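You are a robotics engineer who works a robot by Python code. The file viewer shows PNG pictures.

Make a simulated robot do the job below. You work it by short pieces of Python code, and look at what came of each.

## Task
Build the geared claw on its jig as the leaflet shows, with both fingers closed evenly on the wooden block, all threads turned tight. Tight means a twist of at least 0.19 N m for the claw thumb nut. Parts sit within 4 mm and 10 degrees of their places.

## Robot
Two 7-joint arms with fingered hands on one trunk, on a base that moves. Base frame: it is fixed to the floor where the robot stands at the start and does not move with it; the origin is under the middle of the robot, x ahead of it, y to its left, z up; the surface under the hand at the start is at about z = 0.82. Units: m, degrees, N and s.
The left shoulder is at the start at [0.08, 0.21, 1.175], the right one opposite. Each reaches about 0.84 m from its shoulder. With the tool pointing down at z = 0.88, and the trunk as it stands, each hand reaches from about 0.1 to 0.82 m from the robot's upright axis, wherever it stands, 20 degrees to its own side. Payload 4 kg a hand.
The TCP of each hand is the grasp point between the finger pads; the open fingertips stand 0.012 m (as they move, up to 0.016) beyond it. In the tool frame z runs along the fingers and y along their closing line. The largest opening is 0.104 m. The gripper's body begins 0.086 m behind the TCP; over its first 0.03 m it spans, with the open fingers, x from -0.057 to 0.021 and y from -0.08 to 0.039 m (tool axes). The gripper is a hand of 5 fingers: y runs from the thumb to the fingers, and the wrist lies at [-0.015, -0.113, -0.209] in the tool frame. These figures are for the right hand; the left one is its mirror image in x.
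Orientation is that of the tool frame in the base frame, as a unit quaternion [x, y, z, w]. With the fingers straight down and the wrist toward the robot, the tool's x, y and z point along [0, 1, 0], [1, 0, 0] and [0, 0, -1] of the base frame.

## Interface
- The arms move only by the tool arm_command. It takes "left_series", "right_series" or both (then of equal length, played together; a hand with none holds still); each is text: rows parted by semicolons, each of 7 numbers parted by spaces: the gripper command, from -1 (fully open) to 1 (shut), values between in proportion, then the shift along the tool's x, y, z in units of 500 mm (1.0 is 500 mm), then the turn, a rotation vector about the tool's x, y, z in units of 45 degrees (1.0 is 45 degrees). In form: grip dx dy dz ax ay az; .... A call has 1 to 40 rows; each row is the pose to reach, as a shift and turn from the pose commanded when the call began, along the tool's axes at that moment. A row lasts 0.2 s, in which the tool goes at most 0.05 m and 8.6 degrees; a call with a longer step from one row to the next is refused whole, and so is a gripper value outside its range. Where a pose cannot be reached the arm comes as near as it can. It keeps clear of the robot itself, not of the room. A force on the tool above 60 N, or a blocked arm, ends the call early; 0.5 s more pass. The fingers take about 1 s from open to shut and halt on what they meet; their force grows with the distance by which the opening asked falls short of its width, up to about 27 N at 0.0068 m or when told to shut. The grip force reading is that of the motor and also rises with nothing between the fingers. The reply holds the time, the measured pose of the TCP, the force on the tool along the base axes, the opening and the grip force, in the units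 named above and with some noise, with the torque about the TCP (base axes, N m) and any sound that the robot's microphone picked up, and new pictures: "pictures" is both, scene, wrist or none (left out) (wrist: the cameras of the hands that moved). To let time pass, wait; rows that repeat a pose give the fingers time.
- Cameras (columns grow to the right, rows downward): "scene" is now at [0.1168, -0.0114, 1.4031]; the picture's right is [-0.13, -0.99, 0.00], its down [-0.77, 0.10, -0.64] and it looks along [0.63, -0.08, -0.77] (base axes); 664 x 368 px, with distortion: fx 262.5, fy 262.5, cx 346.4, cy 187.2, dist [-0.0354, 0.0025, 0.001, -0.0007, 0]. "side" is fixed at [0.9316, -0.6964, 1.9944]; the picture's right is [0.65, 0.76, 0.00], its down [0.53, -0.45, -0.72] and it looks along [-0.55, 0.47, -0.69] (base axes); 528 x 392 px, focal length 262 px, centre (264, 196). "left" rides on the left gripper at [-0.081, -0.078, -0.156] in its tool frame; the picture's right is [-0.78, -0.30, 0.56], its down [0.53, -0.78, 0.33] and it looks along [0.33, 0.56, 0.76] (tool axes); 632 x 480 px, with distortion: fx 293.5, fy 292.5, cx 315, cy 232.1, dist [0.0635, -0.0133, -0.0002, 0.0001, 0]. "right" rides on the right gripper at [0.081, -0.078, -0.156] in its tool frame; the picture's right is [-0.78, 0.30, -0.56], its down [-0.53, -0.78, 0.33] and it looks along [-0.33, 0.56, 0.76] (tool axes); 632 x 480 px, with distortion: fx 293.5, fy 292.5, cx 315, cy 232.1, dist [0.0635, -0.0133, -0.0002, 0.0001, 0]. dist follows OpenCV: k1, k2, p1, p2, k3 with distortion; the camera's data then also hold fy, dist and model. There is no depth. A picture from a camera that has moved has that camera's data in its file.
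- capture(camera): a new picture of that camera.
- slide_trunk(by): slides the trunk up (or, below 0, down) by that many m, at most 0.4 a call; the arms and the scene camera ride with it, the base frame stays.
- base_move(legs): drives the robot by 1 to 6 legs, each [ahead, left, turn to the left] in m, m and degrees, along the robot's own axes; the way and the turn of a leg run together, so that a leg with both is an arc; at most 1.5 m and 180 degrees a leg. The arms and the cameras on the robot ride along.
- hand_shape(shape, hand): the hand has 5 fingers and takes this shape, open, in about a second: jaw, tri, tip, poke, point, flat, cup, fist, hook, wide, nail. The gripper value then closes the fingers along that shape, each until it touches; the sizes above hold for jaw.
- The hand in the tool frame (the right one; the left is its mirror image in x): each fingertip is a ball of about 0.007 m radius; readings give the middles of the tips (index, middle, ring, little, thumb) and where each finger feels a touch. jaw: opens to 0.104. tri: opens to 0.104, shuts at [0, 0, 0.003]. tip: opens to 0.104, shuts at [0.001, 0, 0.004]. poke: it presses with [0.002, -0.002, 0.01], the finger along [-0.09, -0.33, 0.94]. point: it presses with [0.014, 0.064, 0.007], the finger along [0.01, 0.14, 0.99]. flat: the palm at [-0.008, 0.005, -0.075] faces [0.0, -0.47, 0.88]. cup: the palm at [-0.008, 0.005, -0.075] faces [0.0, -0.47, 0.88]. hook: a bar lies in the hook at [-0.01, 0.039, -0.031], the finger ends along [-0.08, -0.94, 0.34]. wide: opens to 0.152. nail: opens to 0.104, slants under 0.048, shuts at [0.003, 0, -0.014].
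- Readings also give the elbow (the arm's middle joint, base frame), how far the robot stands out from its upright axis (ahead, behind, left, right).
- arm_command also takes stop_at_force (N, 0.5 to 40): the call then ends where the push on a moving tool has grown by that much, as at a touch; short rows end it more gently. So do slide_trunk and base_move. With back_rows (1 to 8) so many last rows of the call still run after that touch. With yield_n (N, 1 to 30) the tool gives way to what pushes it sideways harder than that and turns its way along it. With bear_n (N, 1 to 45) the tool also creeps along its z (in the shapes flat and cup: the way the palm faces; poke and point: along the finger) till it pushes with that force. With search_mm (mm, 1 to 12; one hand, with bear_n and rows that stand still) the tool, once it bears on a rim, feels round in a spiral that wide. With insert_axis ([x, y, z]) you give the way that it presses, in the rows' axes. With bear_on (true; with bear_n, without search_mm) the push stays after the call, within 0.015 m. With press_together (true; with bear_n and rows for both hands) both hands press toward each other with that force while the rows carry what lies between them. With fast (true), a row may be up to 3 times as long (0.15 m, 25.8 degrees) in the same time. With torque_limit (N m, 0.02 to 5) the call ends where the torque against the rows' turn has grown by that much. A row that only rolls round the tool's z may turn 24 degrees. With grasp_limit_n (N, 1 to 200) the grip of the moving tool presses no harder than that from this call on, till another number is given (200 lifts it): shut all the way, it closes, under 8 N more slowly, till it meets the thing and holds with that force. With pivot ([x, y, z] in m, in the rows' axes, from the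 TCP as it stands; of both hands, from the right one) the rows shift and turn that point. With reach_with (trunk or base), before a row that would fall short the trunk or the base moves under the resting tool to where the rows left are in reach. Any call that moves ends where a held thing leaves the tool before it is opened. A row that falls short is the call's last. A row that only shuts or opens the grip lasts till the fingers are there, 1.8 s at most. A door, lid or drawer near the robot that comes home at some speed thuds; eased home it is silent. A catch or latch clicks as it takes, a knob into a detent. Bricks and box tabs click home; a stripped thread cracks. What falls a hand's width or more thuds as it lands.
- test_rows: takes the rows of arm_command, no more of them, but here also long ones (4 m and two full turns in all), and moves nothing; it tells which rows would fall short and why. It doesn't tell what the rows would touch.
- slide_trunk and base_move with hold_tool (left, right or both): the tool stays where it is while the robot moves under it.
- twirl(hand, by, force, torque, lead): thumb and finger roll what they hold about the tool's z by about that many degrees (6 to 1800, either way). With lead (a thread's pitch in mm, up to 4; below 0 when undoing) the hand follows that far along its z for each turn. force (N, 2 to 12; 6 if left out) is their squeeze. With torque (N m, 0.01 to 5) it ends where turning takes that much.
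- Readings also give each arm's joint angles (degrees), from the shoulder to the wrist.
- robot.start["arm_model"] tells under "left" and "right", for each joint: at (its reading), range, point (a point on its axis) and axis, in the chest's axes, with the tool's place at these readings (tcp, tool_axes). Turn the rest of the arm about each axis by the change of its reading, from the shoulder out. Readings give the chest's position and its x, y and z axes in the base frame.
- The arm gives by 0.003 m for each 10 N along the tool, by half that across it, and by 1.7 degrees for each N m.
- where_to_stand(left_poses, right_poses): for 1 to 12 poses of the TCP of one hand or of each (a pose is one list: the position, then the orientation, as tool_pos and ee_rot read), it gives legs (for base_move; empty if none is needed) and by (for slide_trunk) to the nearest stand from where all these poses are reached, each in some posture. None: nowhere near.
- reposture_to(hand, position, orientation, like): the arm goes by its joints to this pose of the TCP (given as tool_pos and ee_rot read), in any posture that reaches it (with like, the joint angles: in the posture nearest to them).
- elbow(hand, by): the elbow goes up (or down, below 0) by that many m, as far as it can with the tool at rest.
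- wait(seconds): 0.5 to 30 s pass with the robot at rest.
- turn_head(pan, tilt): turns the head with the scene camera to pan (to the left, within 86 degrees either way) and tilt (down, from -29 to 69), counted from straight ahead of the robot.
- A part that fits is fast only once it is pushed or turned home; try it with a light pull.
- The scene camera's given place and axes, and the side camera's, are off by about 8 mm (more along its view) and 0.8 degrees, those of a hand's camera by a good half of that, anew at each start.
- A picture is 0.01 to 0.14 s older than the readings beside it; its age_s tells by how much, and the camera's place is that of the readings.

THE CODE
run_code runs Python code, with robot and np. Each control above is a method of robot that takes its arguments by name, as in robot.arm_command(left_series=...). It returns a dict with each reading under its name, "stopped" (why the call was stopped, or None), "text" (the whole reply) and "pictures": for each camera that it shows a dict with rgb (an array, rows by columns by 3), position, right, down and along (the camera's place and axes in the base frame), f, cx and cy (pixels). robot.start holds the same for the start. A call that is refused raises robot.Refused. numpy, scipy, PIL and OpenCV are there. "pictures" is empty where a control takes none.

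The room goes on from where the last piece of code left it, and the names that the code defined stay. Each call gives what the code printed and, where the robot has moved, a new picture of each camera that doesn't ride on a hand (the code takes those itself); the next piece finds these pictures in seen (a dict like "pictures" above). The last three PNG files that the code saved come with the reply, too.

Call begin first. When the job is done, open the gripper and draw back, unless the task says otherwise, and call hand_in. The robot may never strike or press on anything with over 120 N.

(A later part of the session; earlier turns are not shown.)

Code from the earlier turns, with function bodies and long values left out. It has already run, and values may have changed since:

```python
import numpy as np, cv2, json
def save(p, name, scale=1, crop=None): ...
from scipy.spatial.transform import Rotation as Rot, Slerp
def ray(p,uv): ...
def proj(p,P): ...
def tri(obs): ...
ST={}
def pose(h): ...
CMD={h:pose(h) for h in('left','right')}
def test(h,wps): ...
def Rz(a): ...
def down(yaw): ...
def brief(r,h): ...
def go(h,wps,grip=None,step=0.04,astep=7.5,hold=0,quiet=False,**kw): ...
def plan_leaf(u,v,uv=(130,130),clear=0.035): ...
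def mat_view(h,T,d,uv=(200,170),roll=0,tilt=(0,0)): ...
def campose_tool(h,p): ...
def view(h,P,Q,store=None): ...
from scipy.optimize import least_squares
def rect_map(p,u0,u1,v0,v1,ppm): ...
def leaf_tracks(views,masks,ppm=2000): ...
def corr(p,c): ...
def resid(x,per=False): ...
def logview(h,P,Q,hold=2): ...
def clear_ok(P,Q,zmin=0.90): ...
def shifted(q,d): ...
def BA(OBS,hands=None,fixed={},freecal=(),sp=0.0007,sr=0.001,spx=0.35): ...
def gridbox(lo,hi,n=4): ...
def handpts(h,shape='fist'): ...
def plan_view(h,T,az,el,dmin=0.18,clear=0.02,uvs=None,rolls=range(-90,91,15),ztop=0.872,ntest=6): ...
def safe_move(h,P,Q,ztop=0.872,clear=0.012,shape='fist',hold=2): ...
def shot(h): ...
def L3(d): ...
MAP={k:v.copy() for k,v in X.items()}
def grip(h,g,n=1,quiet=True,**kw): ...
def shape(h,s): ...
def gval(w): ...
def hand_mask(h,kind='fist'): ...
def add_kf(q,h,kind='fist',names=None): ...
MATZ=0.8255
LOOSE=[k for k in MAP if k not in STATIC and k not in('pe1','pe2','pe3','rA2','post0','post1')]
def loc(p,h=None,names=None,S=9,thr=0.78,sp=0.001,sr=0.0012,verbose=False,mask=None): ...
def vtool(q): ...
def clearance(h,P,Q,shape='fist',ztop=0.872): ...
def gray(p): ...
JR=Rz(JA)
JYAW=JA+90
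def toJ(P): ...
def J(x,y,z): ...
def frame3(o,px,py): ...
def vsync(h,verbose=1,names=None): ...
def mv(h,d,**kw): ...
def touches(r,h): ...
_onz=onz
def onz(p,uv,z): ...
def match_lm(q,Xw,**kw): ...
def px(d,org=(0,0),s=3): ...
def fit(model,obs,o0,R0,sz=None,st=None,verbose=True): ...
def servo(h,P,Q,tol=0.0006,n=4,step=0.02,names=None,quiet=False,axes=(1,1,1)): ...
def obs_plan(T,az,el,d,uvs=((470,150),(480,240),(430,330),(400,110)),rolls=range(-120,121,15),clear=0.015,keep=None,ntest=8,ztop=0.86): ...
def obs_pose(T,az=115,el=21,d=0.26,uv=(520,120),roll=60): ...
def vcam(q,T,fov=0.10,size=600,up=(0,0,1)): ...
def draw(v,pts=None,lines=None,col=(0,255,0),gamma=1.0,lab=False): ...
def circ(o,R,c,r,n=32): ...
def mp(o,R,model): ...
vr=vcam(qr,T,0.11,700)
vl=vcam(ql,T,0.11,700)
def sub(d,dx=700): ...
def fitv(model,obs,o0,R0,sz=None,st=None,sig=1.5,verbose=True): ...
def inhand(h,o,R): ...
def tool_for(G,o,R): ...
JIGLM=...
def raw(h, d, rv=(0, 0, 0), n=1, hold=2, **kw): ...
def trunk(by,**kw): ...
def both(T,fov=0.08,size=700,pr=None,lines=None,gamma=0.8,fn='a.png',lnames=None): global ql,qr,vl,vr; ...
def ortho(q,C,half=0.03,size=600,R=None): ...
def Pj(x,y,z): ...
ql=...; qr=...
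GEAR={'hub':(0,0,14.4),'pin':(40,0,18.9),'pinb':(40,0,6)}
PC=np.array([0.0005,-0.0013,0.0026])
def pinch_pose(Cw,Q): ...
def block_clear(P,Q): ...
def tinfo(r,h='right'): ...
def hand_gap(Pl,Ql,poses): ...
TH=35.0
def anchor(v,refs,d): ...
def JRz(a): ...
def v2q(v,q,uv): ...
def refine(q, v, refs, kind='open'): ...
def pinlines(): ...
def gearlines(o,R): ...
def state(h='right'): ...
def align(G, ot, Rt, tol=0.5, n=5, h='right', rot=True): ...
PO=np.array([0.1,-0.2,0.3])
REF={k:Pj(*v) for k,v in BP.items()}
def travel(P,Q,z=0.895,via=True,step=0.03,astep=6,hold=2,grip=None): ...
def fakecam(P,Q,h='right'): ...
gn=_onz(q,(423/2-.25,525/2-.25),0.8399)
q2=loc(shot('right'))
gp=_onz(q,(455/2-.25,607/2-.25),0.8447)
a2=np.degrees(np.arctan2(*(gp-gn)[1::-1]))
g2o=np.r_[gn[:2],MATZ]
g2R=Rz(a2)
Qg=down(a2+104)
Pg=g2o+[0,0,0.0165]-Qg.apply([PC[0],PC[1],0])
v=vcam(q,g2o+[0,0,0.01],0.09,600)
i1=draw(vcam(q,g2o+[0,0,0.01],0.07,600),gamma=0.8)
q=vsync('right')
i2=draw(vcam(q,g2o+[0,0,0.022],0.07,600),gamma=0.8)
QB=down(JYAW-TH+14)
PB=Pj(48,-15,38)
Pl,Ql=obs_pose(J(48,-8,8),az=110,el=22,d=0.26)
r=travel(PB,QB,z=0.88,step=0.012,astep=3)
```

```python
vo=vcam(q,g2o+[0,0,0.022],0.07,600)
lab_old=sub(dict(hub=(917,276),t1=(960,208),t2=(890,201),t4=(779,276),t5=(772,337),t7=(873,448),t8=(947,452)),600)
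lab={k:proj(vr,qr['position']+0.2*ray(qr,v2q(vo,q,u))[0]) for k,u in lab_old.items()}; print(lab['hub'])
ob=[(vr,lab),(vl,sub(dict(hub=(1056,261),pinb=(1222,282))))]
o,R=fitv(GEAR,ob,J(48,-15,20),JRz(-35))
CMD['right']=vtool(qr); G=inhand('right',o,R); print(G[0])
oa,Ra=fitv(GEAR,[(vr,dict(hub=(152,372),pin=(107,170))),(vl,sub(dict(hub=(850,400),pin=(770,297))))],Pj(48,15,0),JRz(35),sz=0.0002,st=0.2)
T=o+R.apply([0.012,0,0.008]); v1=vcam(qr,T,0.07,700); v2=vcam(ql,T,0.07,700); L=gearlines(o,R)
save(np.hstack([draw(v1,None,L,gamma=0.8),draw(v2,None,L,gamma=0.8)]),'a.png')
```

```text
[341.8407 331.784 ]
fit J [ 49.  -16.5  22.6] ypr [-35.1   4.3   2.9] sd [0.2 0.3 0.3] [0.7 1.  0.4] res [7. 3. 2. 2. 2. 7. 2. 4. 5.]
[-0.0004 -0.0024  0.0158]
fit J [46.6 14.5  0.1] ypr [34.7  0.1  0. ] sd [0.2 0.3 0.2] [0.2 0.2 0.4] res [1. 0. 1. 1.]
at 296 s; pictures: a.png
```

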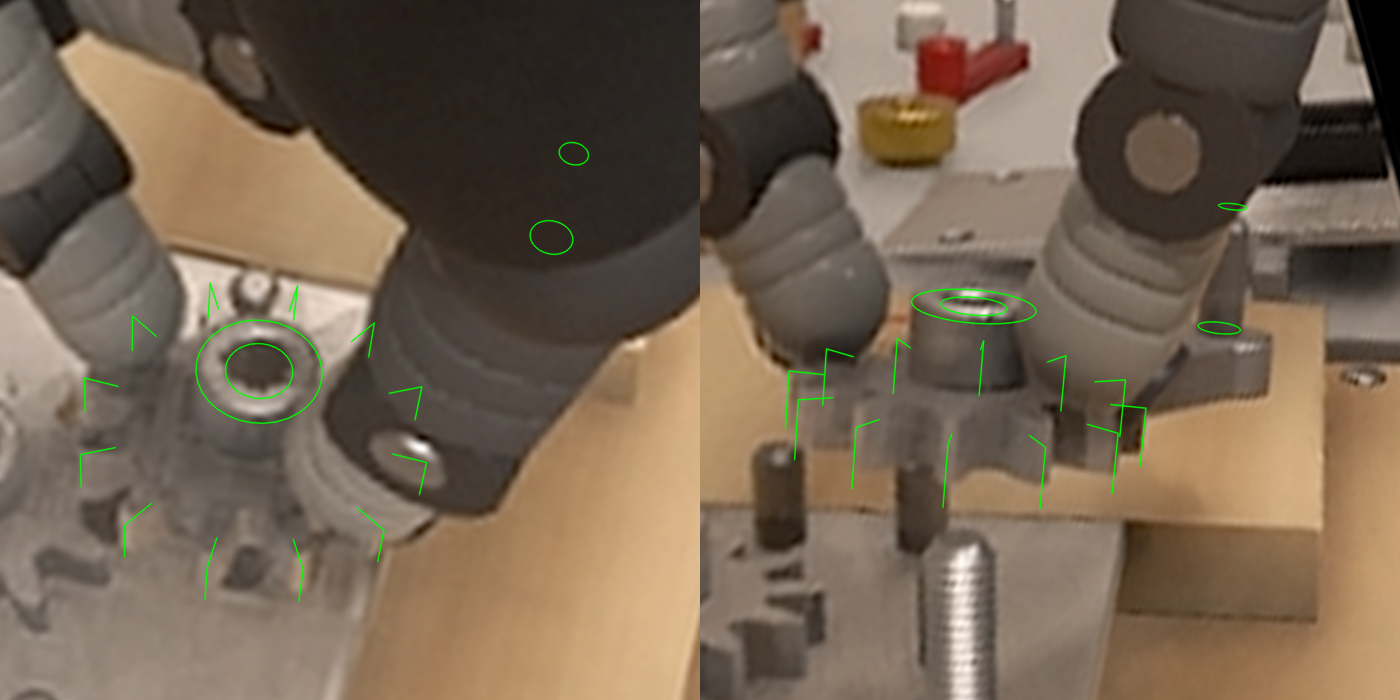

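```python
for k in range(12): GEAR['b%d'%k]=(*GEAR['t%d'%k][:2],0)
ob=[(v1,dict(hub=(263,369),t7=(208,560),t8=(303,558))),(v2,sub(dict(hub=(973,302),t7=(952,412),t8=(1050,422),t9=(1118,408),t6=(857,400),t5=(800,375),b7=(948,468),b8=(1045,480),b6=(855,455),pinb=(1222,337),pin=(1238,222))))]
o,R=fitv(GEAR,ob,J(48,-15,20),JRz(-35),sig=2.5)
G=inhand('right',o,R); print(G[0])
L=gearlines(o,R)
save(np.hstack([draw(v1,None,L,gamma=0.8),draw(v2,None,L,gamma=0.8)]),'a.png')
```

```text
fit J [ 47.3 -17.1  24.4] ypr [-35.5   8.7  -0.8] sd [0.1 0.3 0.2] [0.4 0.6 0.3] res [ 6.  2.  5. 13.  1.  6.  5.  4.  2.  9.  2.  6.  6.  4.]
[ 0.001  -0.0035  0.014 ]
at 296 s; pictures: a.png
```

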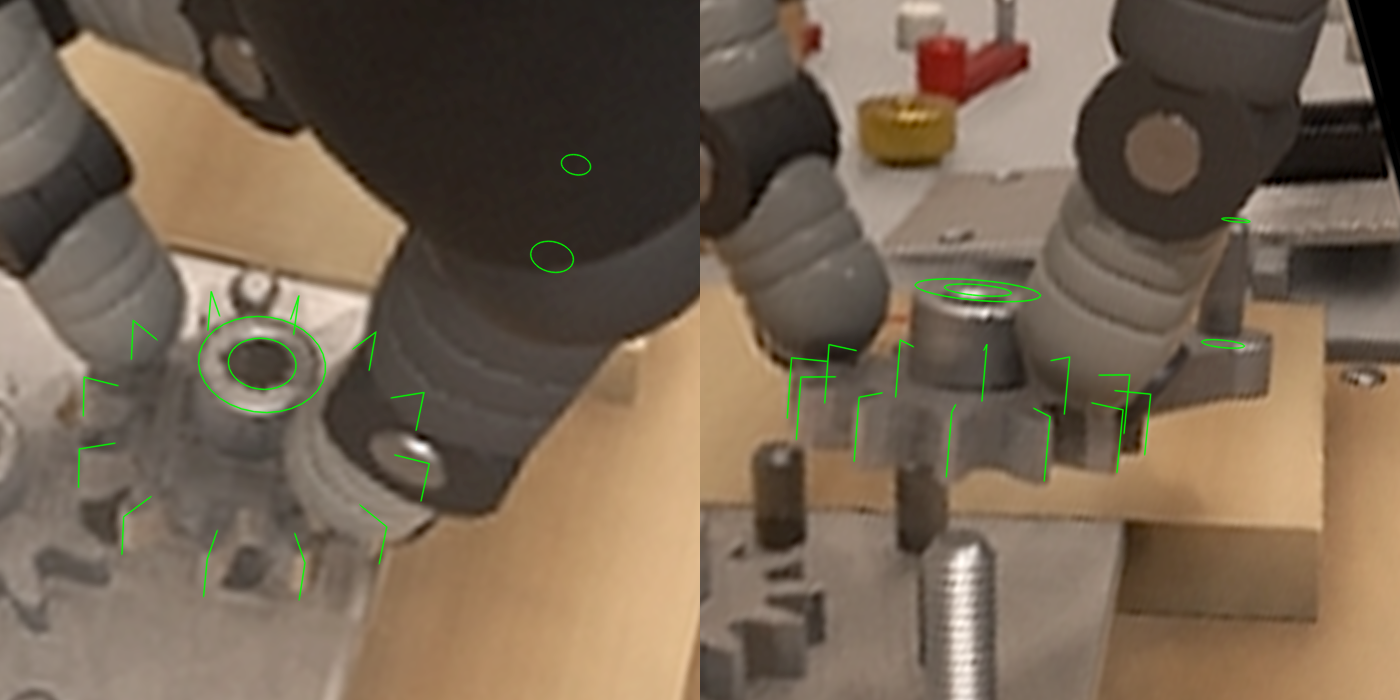

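```python
GEAR['hub']=(0,0,14.0); GEAR['pin']=(40,0,19.2)
def gearlines(o,R):
    L=[circ(o,R,(0,0,14.0),6),circ(o,R,(0,0,14.0),3.2),circ(o,R,(40,0,19.2),1.5),circ(o,R,(40,0,6),2.3),circ(o,R,(40,0,0),6)]
    for k in range(12):
        p=np.array(GEAR['t%d'%k]); L.append(o+R.apply(np.array([p*[.8,.8,1],p,p*[1,1,0]])/1000))
    return L
o,R=fitv(GEAR,ob,J(48,-15,20),JRz(-35),sig=2.5); G=inhand('right',o,R)
q,e=align(G,Pj(48,-15,15),JRz(-34.7),tol=0.8)
def held(G,q=None):
    Pv,Qv=vtool(q or qr); return Pv+Qv.apply(G[0]),Qv*G[1]
both(J(56,-15,18),0.075); o,R=held(G); L=gearlines(o,R)
save(np.hstack([draw(vr,None,L,gamma=0.8),draw(vl,None,L,gamma=0.8)]),'b.png')
```

```text
fit J [ 47.4 -17.1  24.5] ypr [-35.5   8.4  -0.6] sd [0.1 0.3 0.2] [0.4 0.6 0.3] res [ 4.  2.  4. 10.  1.  6.  5.  4.  1.  9.  2.  6.  4.  3.]
  align [-0.7 -1.9  9.2] [ 4.4  7.2 -0.7] 26
  align [-0.3 -0.5  0.3] [-0.1 -0.1  0.1] 26
right n=26 med=0.18 d=[-0.1  0.1 -0.4] [-0.07 -0.01  0.15] 
left n=15 med=0.12 d=[-0.1 -0.9 -0.3] [0.04 0.07 0.01] 
tool J [ 48.1 -11.7  29.5]
at 297 s; pictures: scene, side, a.png, b.png
```

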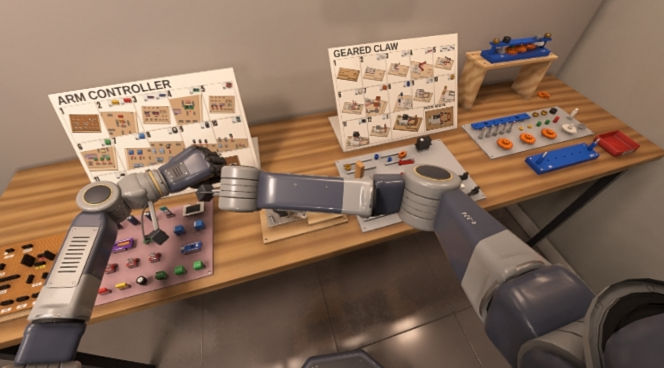

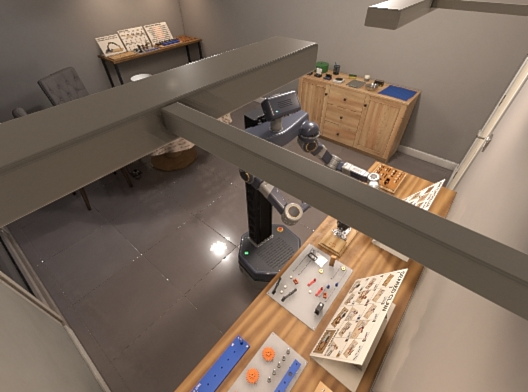

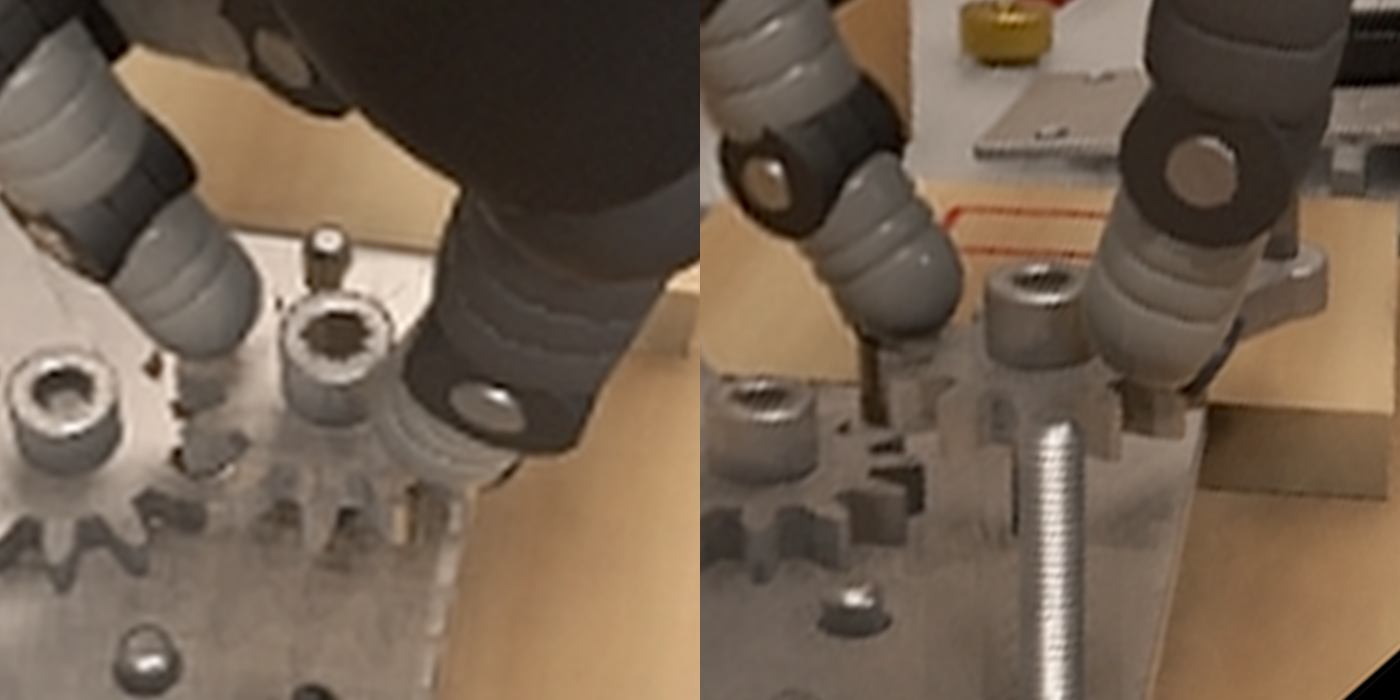

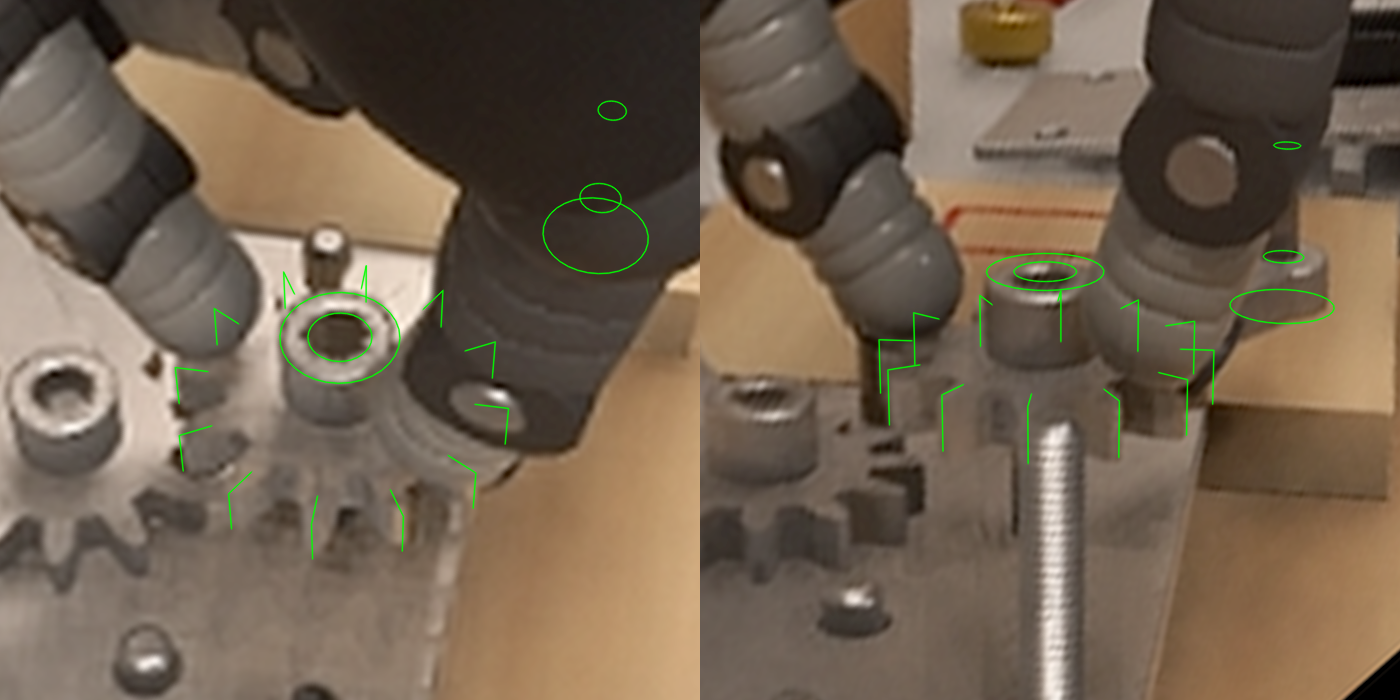

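```python
A_,e=tri([(vr,(65,393)),(vl,(60,398))]); B_,e2=tri([(vr,(337,335)),(vl,(342,274))]); print(toJ(A_),e,toJ(B_),e2)
d=toJ(B_)-toJ(A_)-[0,-30,0]; print('rel',d, 'model',toJ(o)-toJ(Pj(48,-15,0)))
G=(G[0]+vtool(qr)[1].inv().apply(Pj(48+d[0],-15+d[1],d[2])-o)*0.6,G[1])
q,e=align(G,Pj(48,-15,13),JRz(-34.7),tol=0.45)
r=raw('right',np.array([0,0,-0.014]),n=18,hold=0,stop_at_force=2); print(brief(r,'right'),tinfo(r))
both(J(54,-10,10),0.075); print('gear at',toJ(held(G)[0])-PO)
```

```text
[46.6926 14.4964 14.369 ] [array([-1.2, -0.2]), array([1.2, 0.2])] [ 48.3866 -15.2919  29.0998] [array([0., 0.]), array([-0., -0.])]
rel [ 1.694   0.2118 14.7309] model [-0.2943 -0.4935 15.3341]
  align [ 0.9 -0.1  2. ] [-0.1 -0.1  0.1] 26
  align [-0.9  0.4 -1. ] [-0.  -0.1  0.1] 26
  align [0.4 0.9 0.3] [-0.  -0.   0.1] 26
  align [-0.1 -0.2 -0.3] [-0.  -0.   0.1] 26
t=302.6 stop=stopped in row 15 (right hand): the force on the tool changed by as much as was asked; the commanded pose now lies on the row's line, as far along as the tool got pos=[0.4928 0.2231 0.8602] F=[1.2, -1.8, -0.5] T=[-0.04, -0.02, -0.03] open=0.0139 gf=5.1 open 13.9 gf 5.1 tips [[-0.1, 13.6, 4.0], [-8.1, -2.0, -57.9], [-0.7, -13.1, 1.7]] touch ['right_touch: [[-0.0009, 0.0147, 0.0114], -, -, -, [-0.0003, -0.0101, 0.0053]]']
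right n=24 med=0.26 d=[ 0.8 -0.9 -0.6] [-0.04 -0.02  0.05] 
left n=17 med=0.12 d=[-0.  -1.  -0.4] [0.05 0.06 0.01] 
tool J [ 47.8 -12.9  17.6]
gear at [ 48.5845 -16.2594   3.0829]
at 303 s; pictures: scene, side, a.png
```

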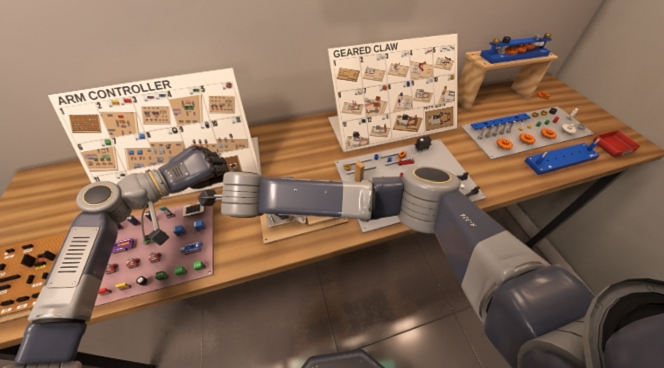

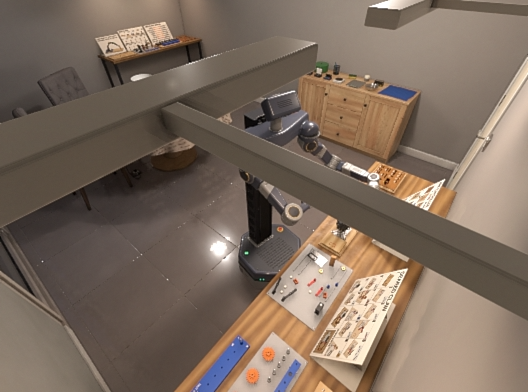

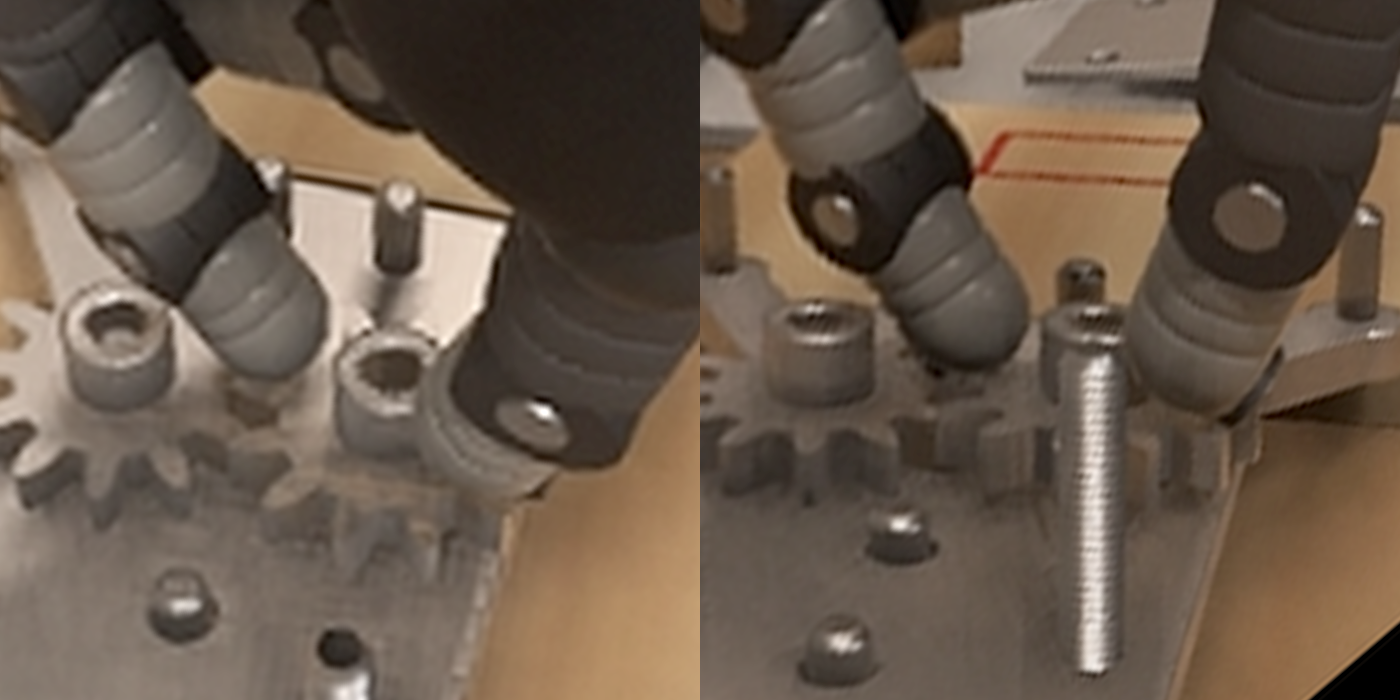

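```python
r=raw('right',np.array([0,0,0.0003]),n=1)
r=grip('right',gval(0.020),2); print(tinfo(r),r['right_mean force'])
r=raw('right',np.array([0,0,0.005]),n=4); r=raw('right',np.array([0,0,0.03]),n=4)
CMD['right']=pose('right')
go('right',[(Pj(135,-10,60),down(JYAW+20))],hold=2,quiet=True)
L=gearlines(Pj(48,15,0),JRz(35))+gearlines(Pj(48,-15,0),JRz(-35))
both(J(60,0,8),0.12,lines=None)
save(np.hstack([draw(vr,None,L,gamma=0.8),draw(vl,None,L,gamma=0.8)]),'b.png')
```

```text
open 22.5 gf 0.1 tips [[0.0, 17.6, 3.8], [-7.8, -5.8, -50.2], [0.3, -17.8, 1.8]] touch [] [-0.18, -0.18, 0.25]
right n=10 med=0.41 d=[0.3 0.5 0.1] [ 0.04 -0.03 -0.04] 
left n=26 med=0.14 d=[-0.4 -1.  -0.4] [0.04 0.05 0.03] 
tool J [135.7  -9.9  59.1]
at 309 s; pictures: scene, side, a.png, b.png
```

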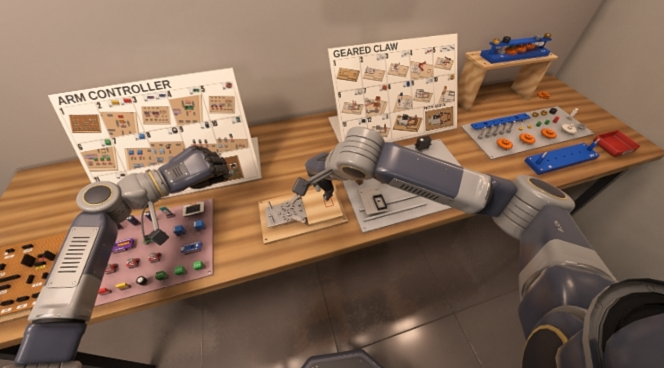

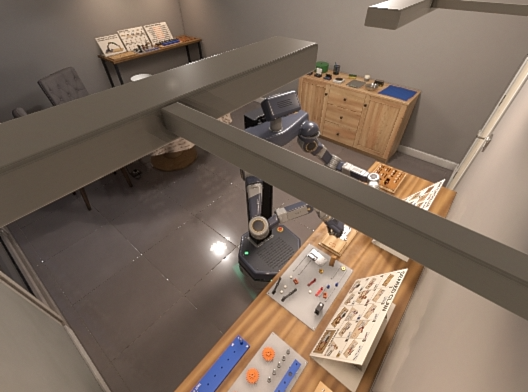

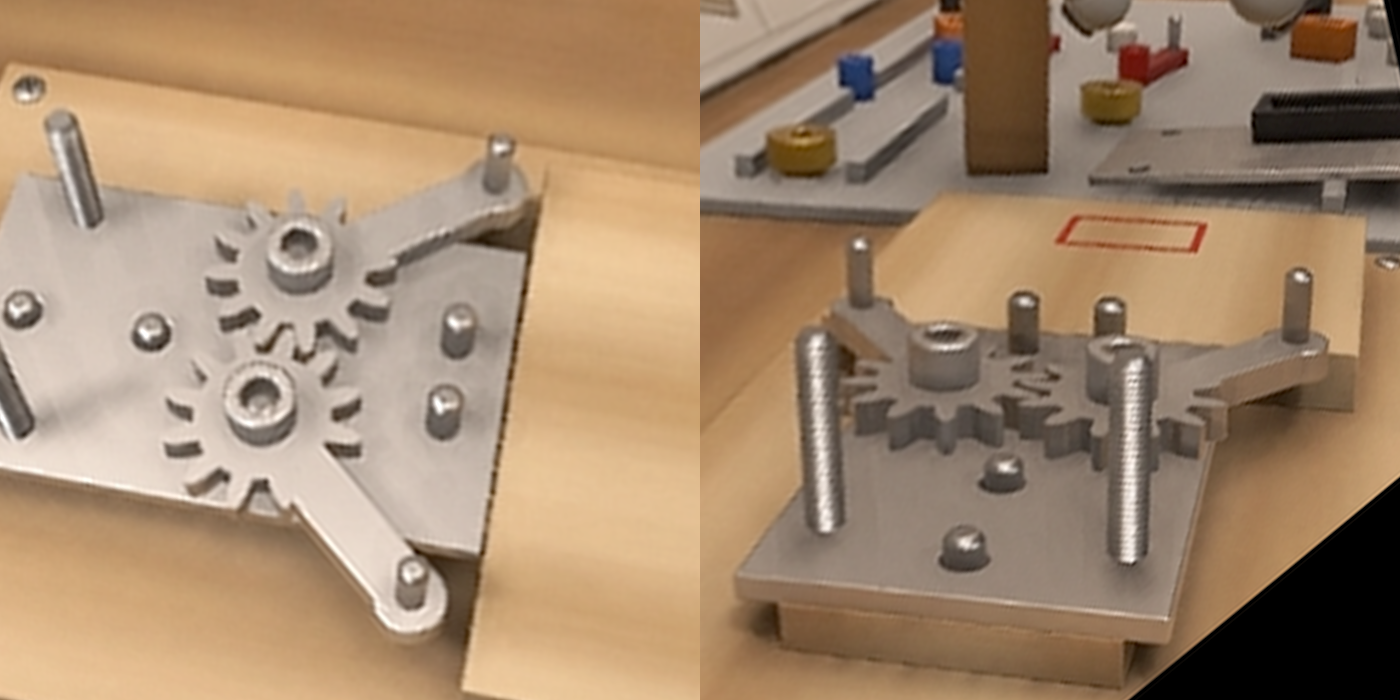

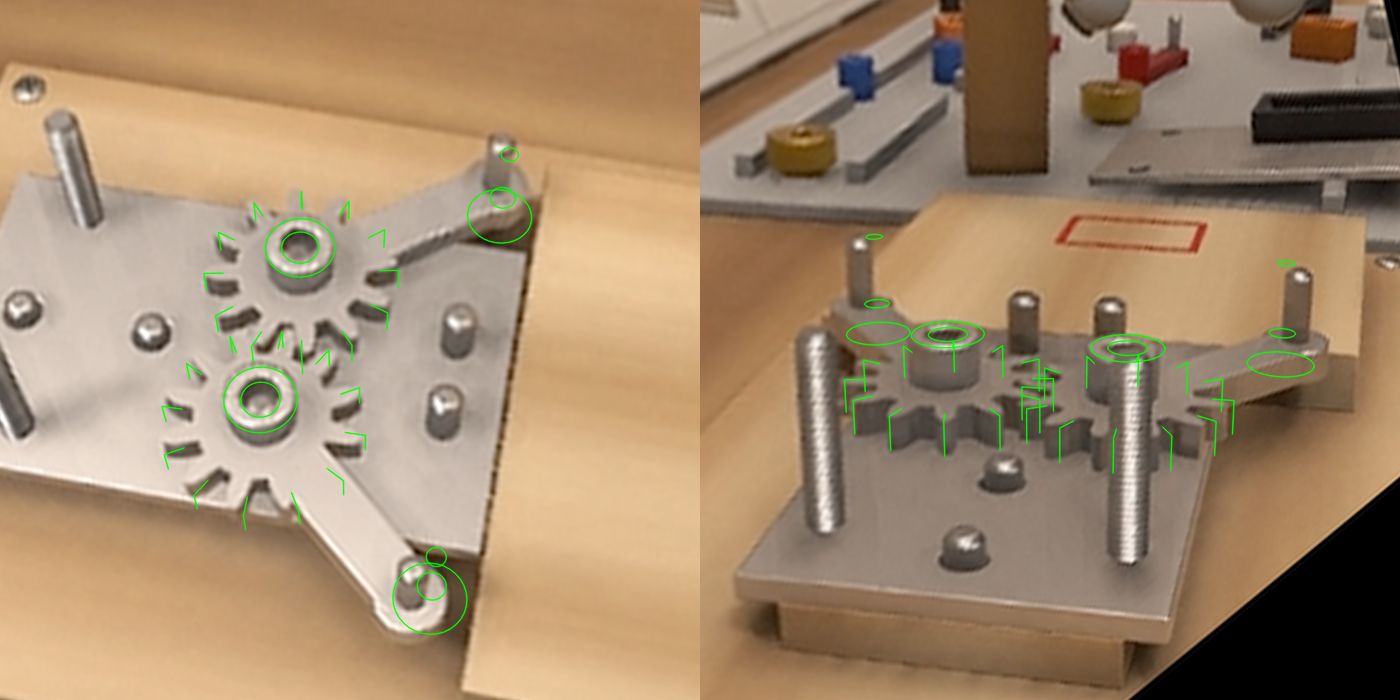

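```python
def ang_of(pt,c):
    t=toJ(pt)-PO; return np.round(t,1), round(float(np.degrees(np.arctan2(t[1]-c[1],t[0]-c[0]))),1), round(float(np.hypot(t[1]-c[1],t[0]-c[0])),1)
print(ang_of(tri([(vr,(502,142)),(vl,(160,241))])[0],(48,15)),ang_of(tri([(vr,(414,567)),(vl,(599,272))])[0],(48,-15)))
print(toJ(tri([(vr,(299,247)),(vl,(244,335))])[0])-PO,toJ(tri([(vr,(260,399)),(vl,(424,349))])[0])-PO)
LINK={'hub':(0,0,14.2),'pin':(40,0,19.2),'pinb':(40,0,6),'hubb':(0,0,0)}
def linklines(o,R):
    bar=[o+R.apply(np.array([[3.3,s,z],[36.7,s,z]])/1000) for s in(-5,5) for z in(0,6)]
    return [circ(o,R,(0,0,14.2),6),circ(o,R,(0,0,14.2),3.2),circ(o,R,(0,0,0),6),circ(o,R,(40,0,19.2),1.5),circ(o,R,(40,0,6),2.3),circ(o,R,(40,0,6),6)]+bar
def flat_from(a,b):
    d=MAP[b]-MAP[a]; yaw=np.degrees(np.arctan2(d[1],d[0])); return np.r_[MAP[a][:2],MATZ],Rz(yaw),yaw
l1o,l1R,l1a=flat_from('l1h','l1p')
def hover(Cw,Qg,w,lines=None,z=0.90,dz=0.012,fov=0.09):
    # Cw: where the two ball centres should end
    global Pg,q
    Pg=np.array(Cw)-Qg.apply([PC[0],PC[1],0.0033])
    grip('right',gval(w),2)
    travel(Pg+[0,0,0.035],Qg,z=z)
    q=vsync('right'); i1=draw(vcam(q,Cw,fov,600),None,lines,gamma=0.8)
    q=servo('right',Pg+[0,0,dz],Qg,tol=0.0008,n=3)
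    save(np.hstack([i1,draw(vcam(q,Cw,fov,600),None,lines,gamma=0.8)]),'a.png'); print(tinfo(ST))
CMD['right']=vtool(qr)
Qg=down(l1a+84); Cg=l1o+[0,0,0.0103]
hover(Cg,Qg,0.024,linklines(l1o,l1R),dz=0.014)
```

```text
(array([79.1, 40.3, 18.8]), 39.1, 40.1) (array([ 77.8, -40.2,  18.7]), -40.2, 39.1)
[47.8204 15.3738 13.7309] [ 47.9255 -14.6391  13.6582]
right n=40 med=0.15 d=[ 0.4 -0.3  0.4] [-0.04 -0.04 -0.08] 
  servo [-1.6  0.7  1.7] [ 0.06  0.09 -0.05] n=39 med=0.16 d=[1.1 0.2 0.1] [ 0.07  0.01 -0.09]
  servo [ 0.3 -0.1  0.1] [0.04 0.07 0.  ] n=41 med=0.24 d=[ 1.  -0.1 -0. ] [ 0.06 -0.02 -0.  ]
open 26.8 gf 0.1 tips [[-0.2, 19.0, 3.7], [-8.7, -4.0, -47.3], [0.3, -20.1, 2.1]] touch []
at 315 s; pictures: scene, side, a.png
```

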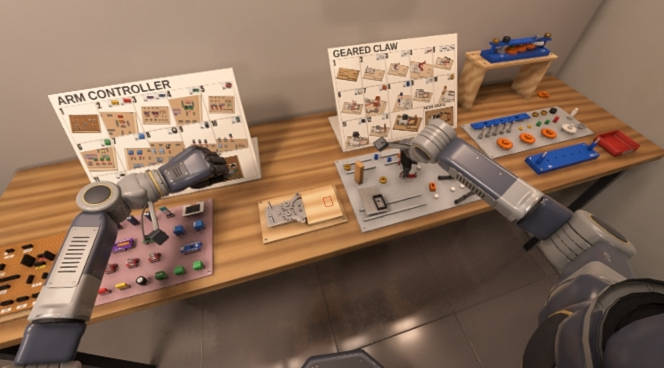

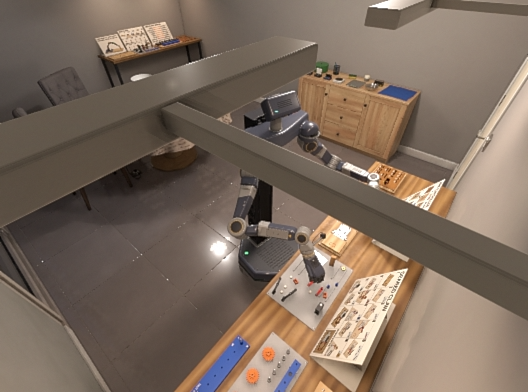

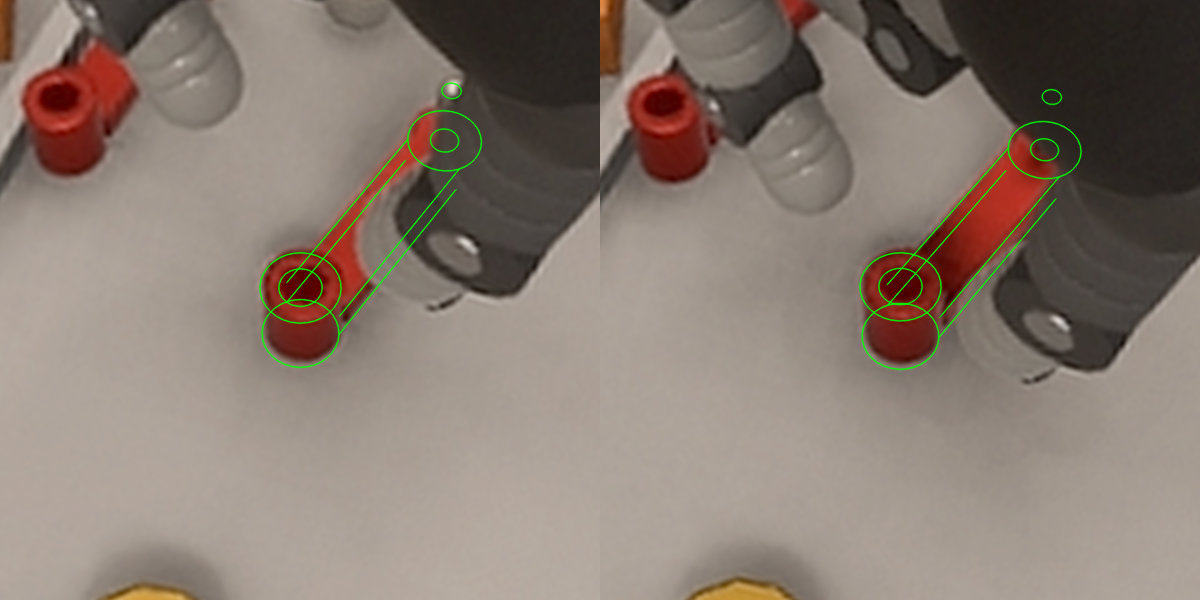

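```python
def grab(Qg,force=10,lift=0.012,tol=0.0007,T=None,fov=0.08,lines=None):
    global q
    r=go('right',[(Pg,Qg)],step=0.0015,stop_at_force=2,quiet=True)
    q=vsync('right',verbose=0); e=Qg.inv().apply(CMD['right'][0]-Pg); print('off',np.round(e*1000,1),touches(r,'right'))
    for i in range(3):
        if r['stopped'] or (abs(e[0])<tol and abs(e[2])<1.3*tol and abs(e[1])<0.0015): break
        raw('right',(Pg-CMD['right'][0])*0.8)
        q=vsync('right',verbose=0); e=Qg.inv().apply(CMD['right'][0]-Pg); print('off',np.round(e*1000,1))
    r=grip('right',1,3,grasp_limit_n=force); print(tinfo(r))
    T=Pg-[0,0,0.003] if T is None else T
    q=loc(shot('right')); i1=draw(vcam(q,T,fov,600),None,lines,gamma=0.8)
    r=raw('right',np.array([0,0,lift]),n=6); print(tinfo(r),r['right_mean force'])
    q=vsync('right',verbose=0); i2=draw(vcam(q,T+[0,0,lift],fov,600),gamma=0.8)
    save(np.hstack([i1,i2]),'a.png')
LOOSE.remove('l1h')
grab(Qg,10)
```

```text
off [-0.3 -0.4  0.7] []
open 8.5 gf 10.1 tips [[2.3, 8.8, 3.2], [-7.1, -3.2, -55.9], [-0.2, -12.3, 2.4]] touch ['right_touch: [[0.0024, 0.0042, 0.0043], -, -, -, [-0.0004, -0.007, 0.0022]]']
open 8.7 gf 10.1 tips [[2.3, 8.8, 3.2], [-7.8, -2.3, -57.9], [1.3, -11.4, 1.2]] touch ['right_touch: [[0.0019, 0.0052, 0.0034], -, -, -, [0.0007, -0.007, 0.0026]]'] [-0.25, -0.24, 0.24]
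at 321 s; pictures: scene, side, a.png
```

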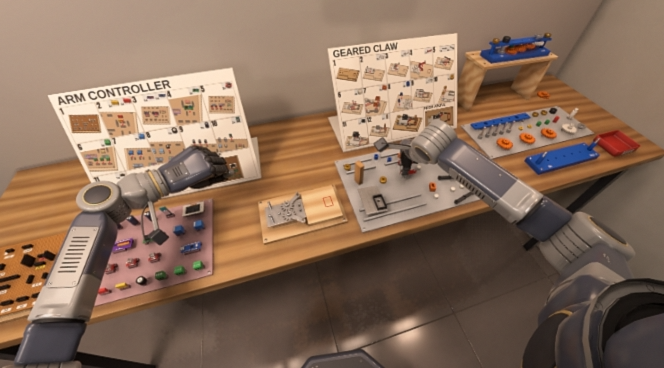

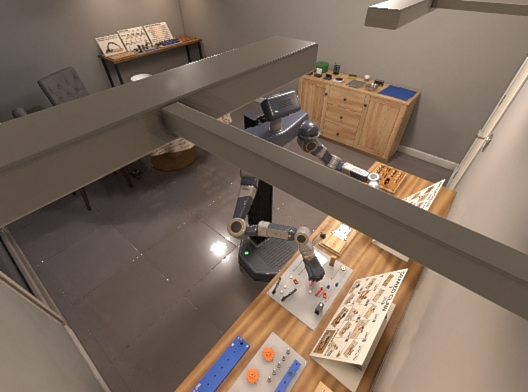

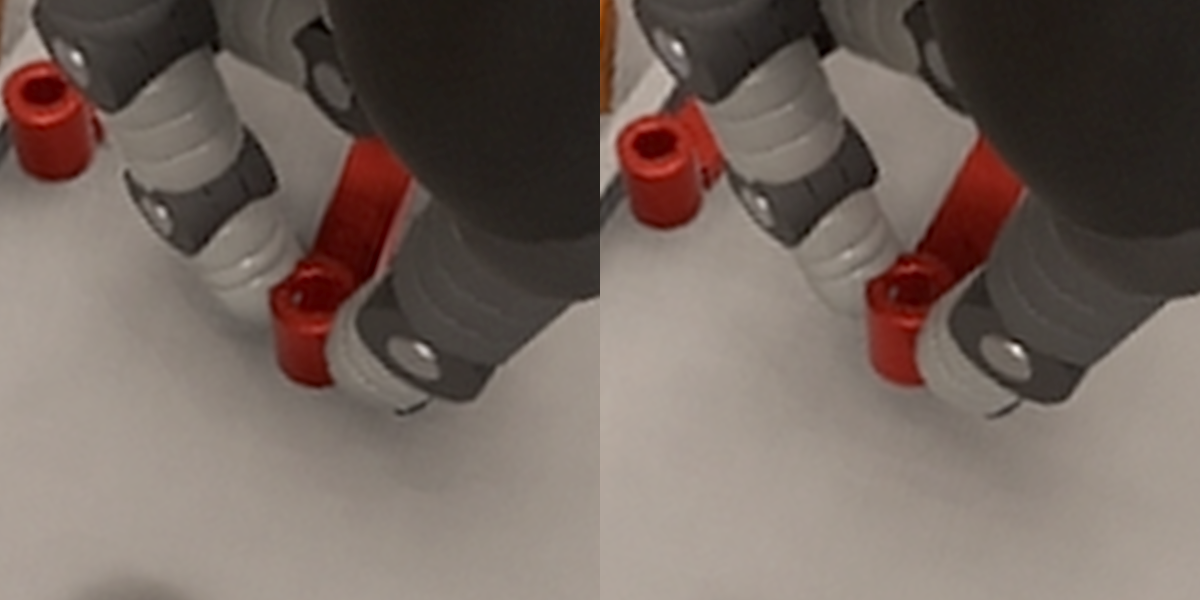

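```python
r=grip('right',1,3,grasp_limit_n=6); print(tinfo(r))
QB=down(JYAW-48); PB=Pj(78,-8,40)
for az,el,d in [(110,22,0.26),(100,22,0.26),(100,22,0.28),(90,24,0.28),(160,18,0.27),(175,18,0.26)]:
    Pl,Ql=obs_pose(J(78,-8,8),az=az,el=el,d=d); print(az,hand_gap(Pl,Ql,[(PB,QB),(Pj(78,-8,14),QB)]),clearance('left',Pl,Ql,ztop=0.86))
print(hand_gap(*CMD['left'],[(PB,QB),(Pj(78,-8,14),QB)]), test('right',[(PB,QB)]).split('\n')[0])
```

```text
open 9.0 gf 5.9 tips [[0.9, 9.9, 4.1], [-7.8, -2.3, -57.9], [2.3, -11.2, 2.3]] touch ['right_touch: [[0.0012, 0.0051, 0.0041], -, -, -, [0.001, -0.0058, 0.0035]]']
110 0.012910318061011516 0.03893963209371165
100 0.01634480914140568 0.029287464980228016
100 0.025167857233338545 0.03299846397127639
90 0.03214189811042262 0.013299356443940251
160 0.006117019691114878 0.03213282051577848
175 0.01914433335112625 0.029042650572028927
0.025891156831708312 every row is in reach
at 322 s; pictures: scene, side
```

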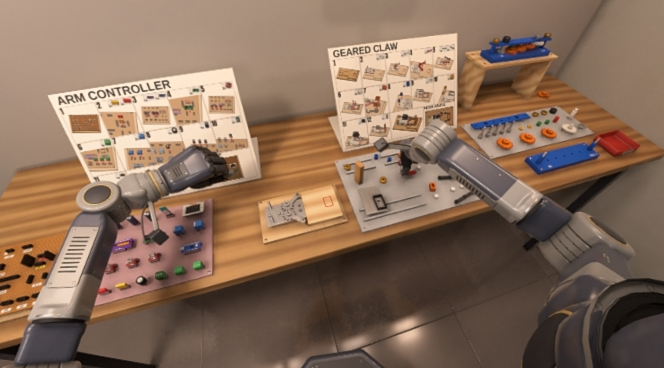

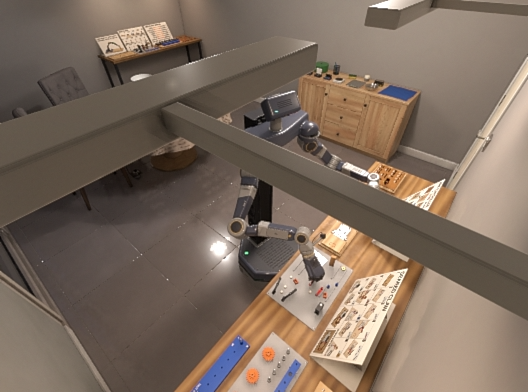

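```python
mv('left',JR.apply([-0.02,0.003,-0.003]),quiet=True)
r=travel(PB,QB,z=0.884,step=0.015,astep=3.5); print(tinfo(r))
both(J(88,-14,26),0.08)
```

```text
open 8.7 gf 5.9 tips [[1.2, 10.4, 4.3], [-7.8, -2.3, -57.9], [0.4, -13.1, 2.1]] touch ['right_touch: [[0.0008, 0.0052, 0.0046], -, -, -, [0.0, -0.0052, 0.0024]]']
right n=22 med=0.32 d=[-0.  -0.2 -0.3] [-0.07 -0.01 -0.09] 
left n=23 med=0.14 d=[ 1.2 -0.5 -0.2] [0.12 0.03 0.07] 
tool J [ 78.8 -10.7  39.3]
at 330 s; pictures: scene, side, a.png
```

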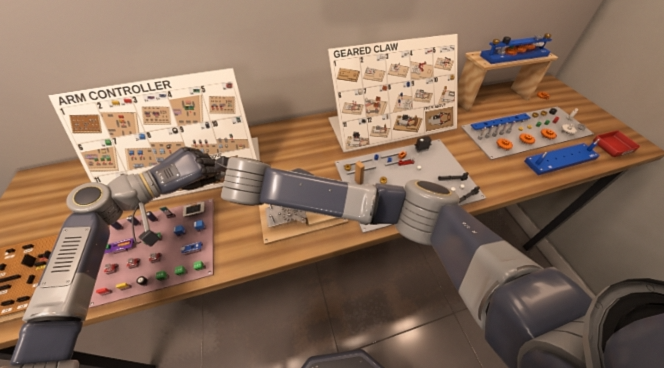

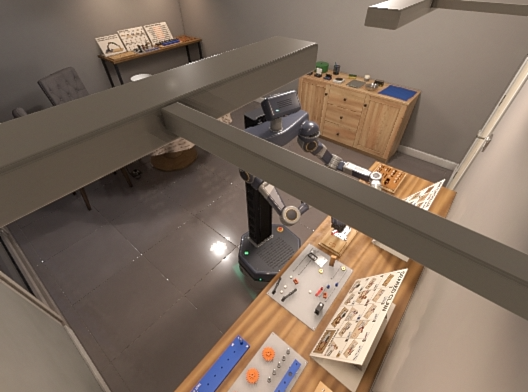

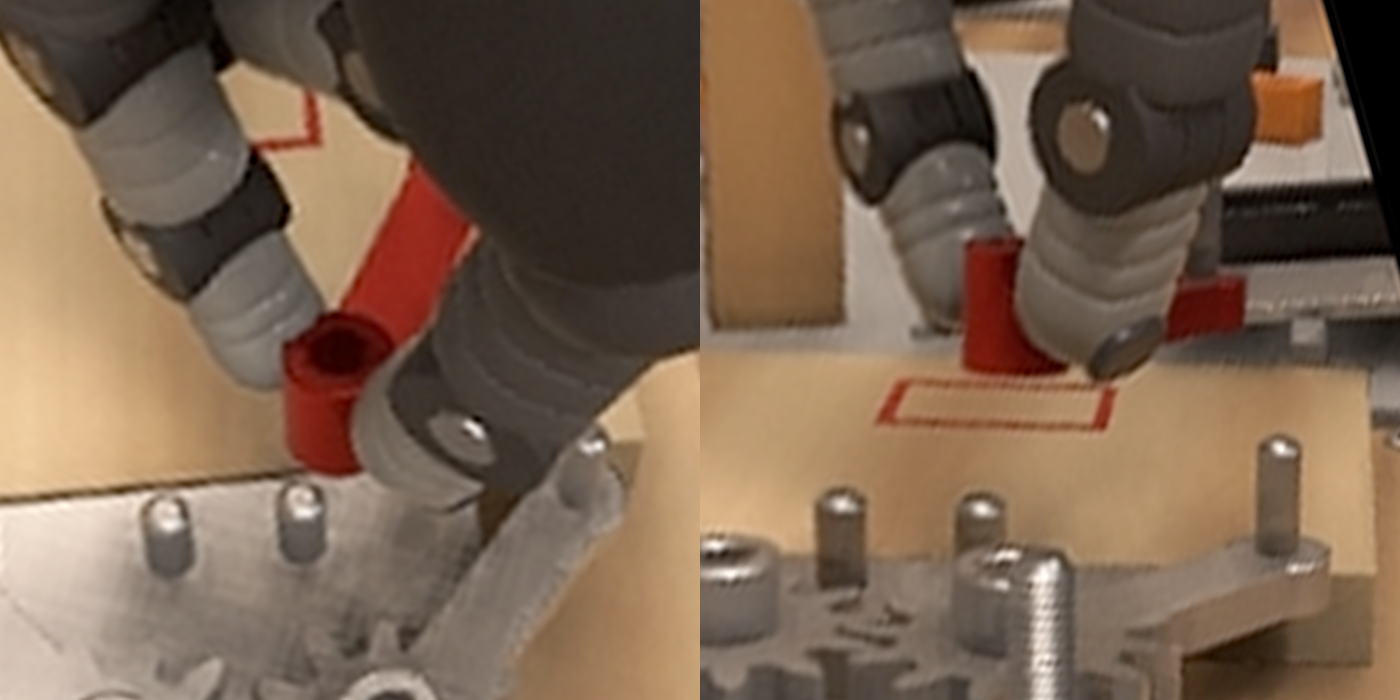

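```python
def fitv(model,obs,o0,R0,sz=None,st=None,sig=2.0,verbose=True):
    def f(x):
        R=Rot.from_rotvec(x[3:])*R0; e=[]
        W=lambda k:o0+x[:3]+R.apply(np.array(model[k] if isinstance(k,str) else k,float)/1000)
        for q,d in obs:
            for k,u in d.items():
                if isinstance(k,str): e.append((proj(q,W(k))-np.array(u))/sig)
                else:
                    a,b=proj(q,W(k[0])),proj(q,W(k[1])); n=np.array([a[1]-b[1],b[0]-a[0]]); n/=np.linalg.norm(n)
                    e.append((np.array(u,float)-a)@n/sig)
        e.append(x[:3]/[0.05,0.05,sz or 0.05]); e.append(x[3:]/[np.radians(st or 60),np.radians(st or 60),1])
        return np.concatenate(e)
    s=least_squares(f,np.zeros(6),loss='soft_l1',f_scale=2,x_scale=1e-3)
    o=o0+s.x[:3]; R=Rot.from_rotvec(s.x[3:])*R0
    if verbose:
        sd=np.sqrt(np.diag(np.linalg.inv(s.jac.T@s.jac)))
        print('fit P',np.round(toJ(o)-PO,1),'ypr',np.round((JR.inv()*R).as_euler('ZYX',degrees=True),1),'sd',np.round(sd[:3]*1000,1),np.round(np.degrees(sd[3:]),1),'res',np.round(s.fun[:-6]*sig).astype(int).tolist())
    return o,R
def sub(d,dx=700): return {k:np.array(v,float)-[dx,0] for k,v in d.items()}
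LINK.update(hub=(0,0,14),endt=(40,0,6),endb=(40,0,0))
BARL=((0,5,6),(40,5,6))
ob=[(vr,{'hub':(338,349),'hubb':(337,434),BARL:[(340,305),(415,165)]}),(vl,sub(dict(hub=(1015,245),hubb=(1015,367),endt=(1197,282),endb=(1197,333))))]
o,R=fitv(LINK,ob,J(78,-8,26),JRz(-35))
CMD['right']=vtool(qr); G=inhand('right',o,R); print(G[0])
print(proj(vr,REF['lp1']),(301,492),proj(vl,REF['lp1']),(280,497))
L=linklines(o,R); save(np.hstack([draw(vr,None,L,gamma=0.8),draw(vl,None,L,gamma=0.8)]),'b.png')
```

```text
fit P [ 75.9 -11.2  26.6] ypr [-27.2   6.3  -2.7] sd [0.2 0.3 0.2] [0.5 0.9 0.3] res [-2, 0, 1, 1, 1, 1, 2, -3, 0, 2, 1, 1, 0, -1]
[ 0.0014 -0.0026  0.0124]
[309.5173 494.3761] (301, 492) [289.2044 495.895 ] (280, 497)
at 330 s; pictures: b.png
```

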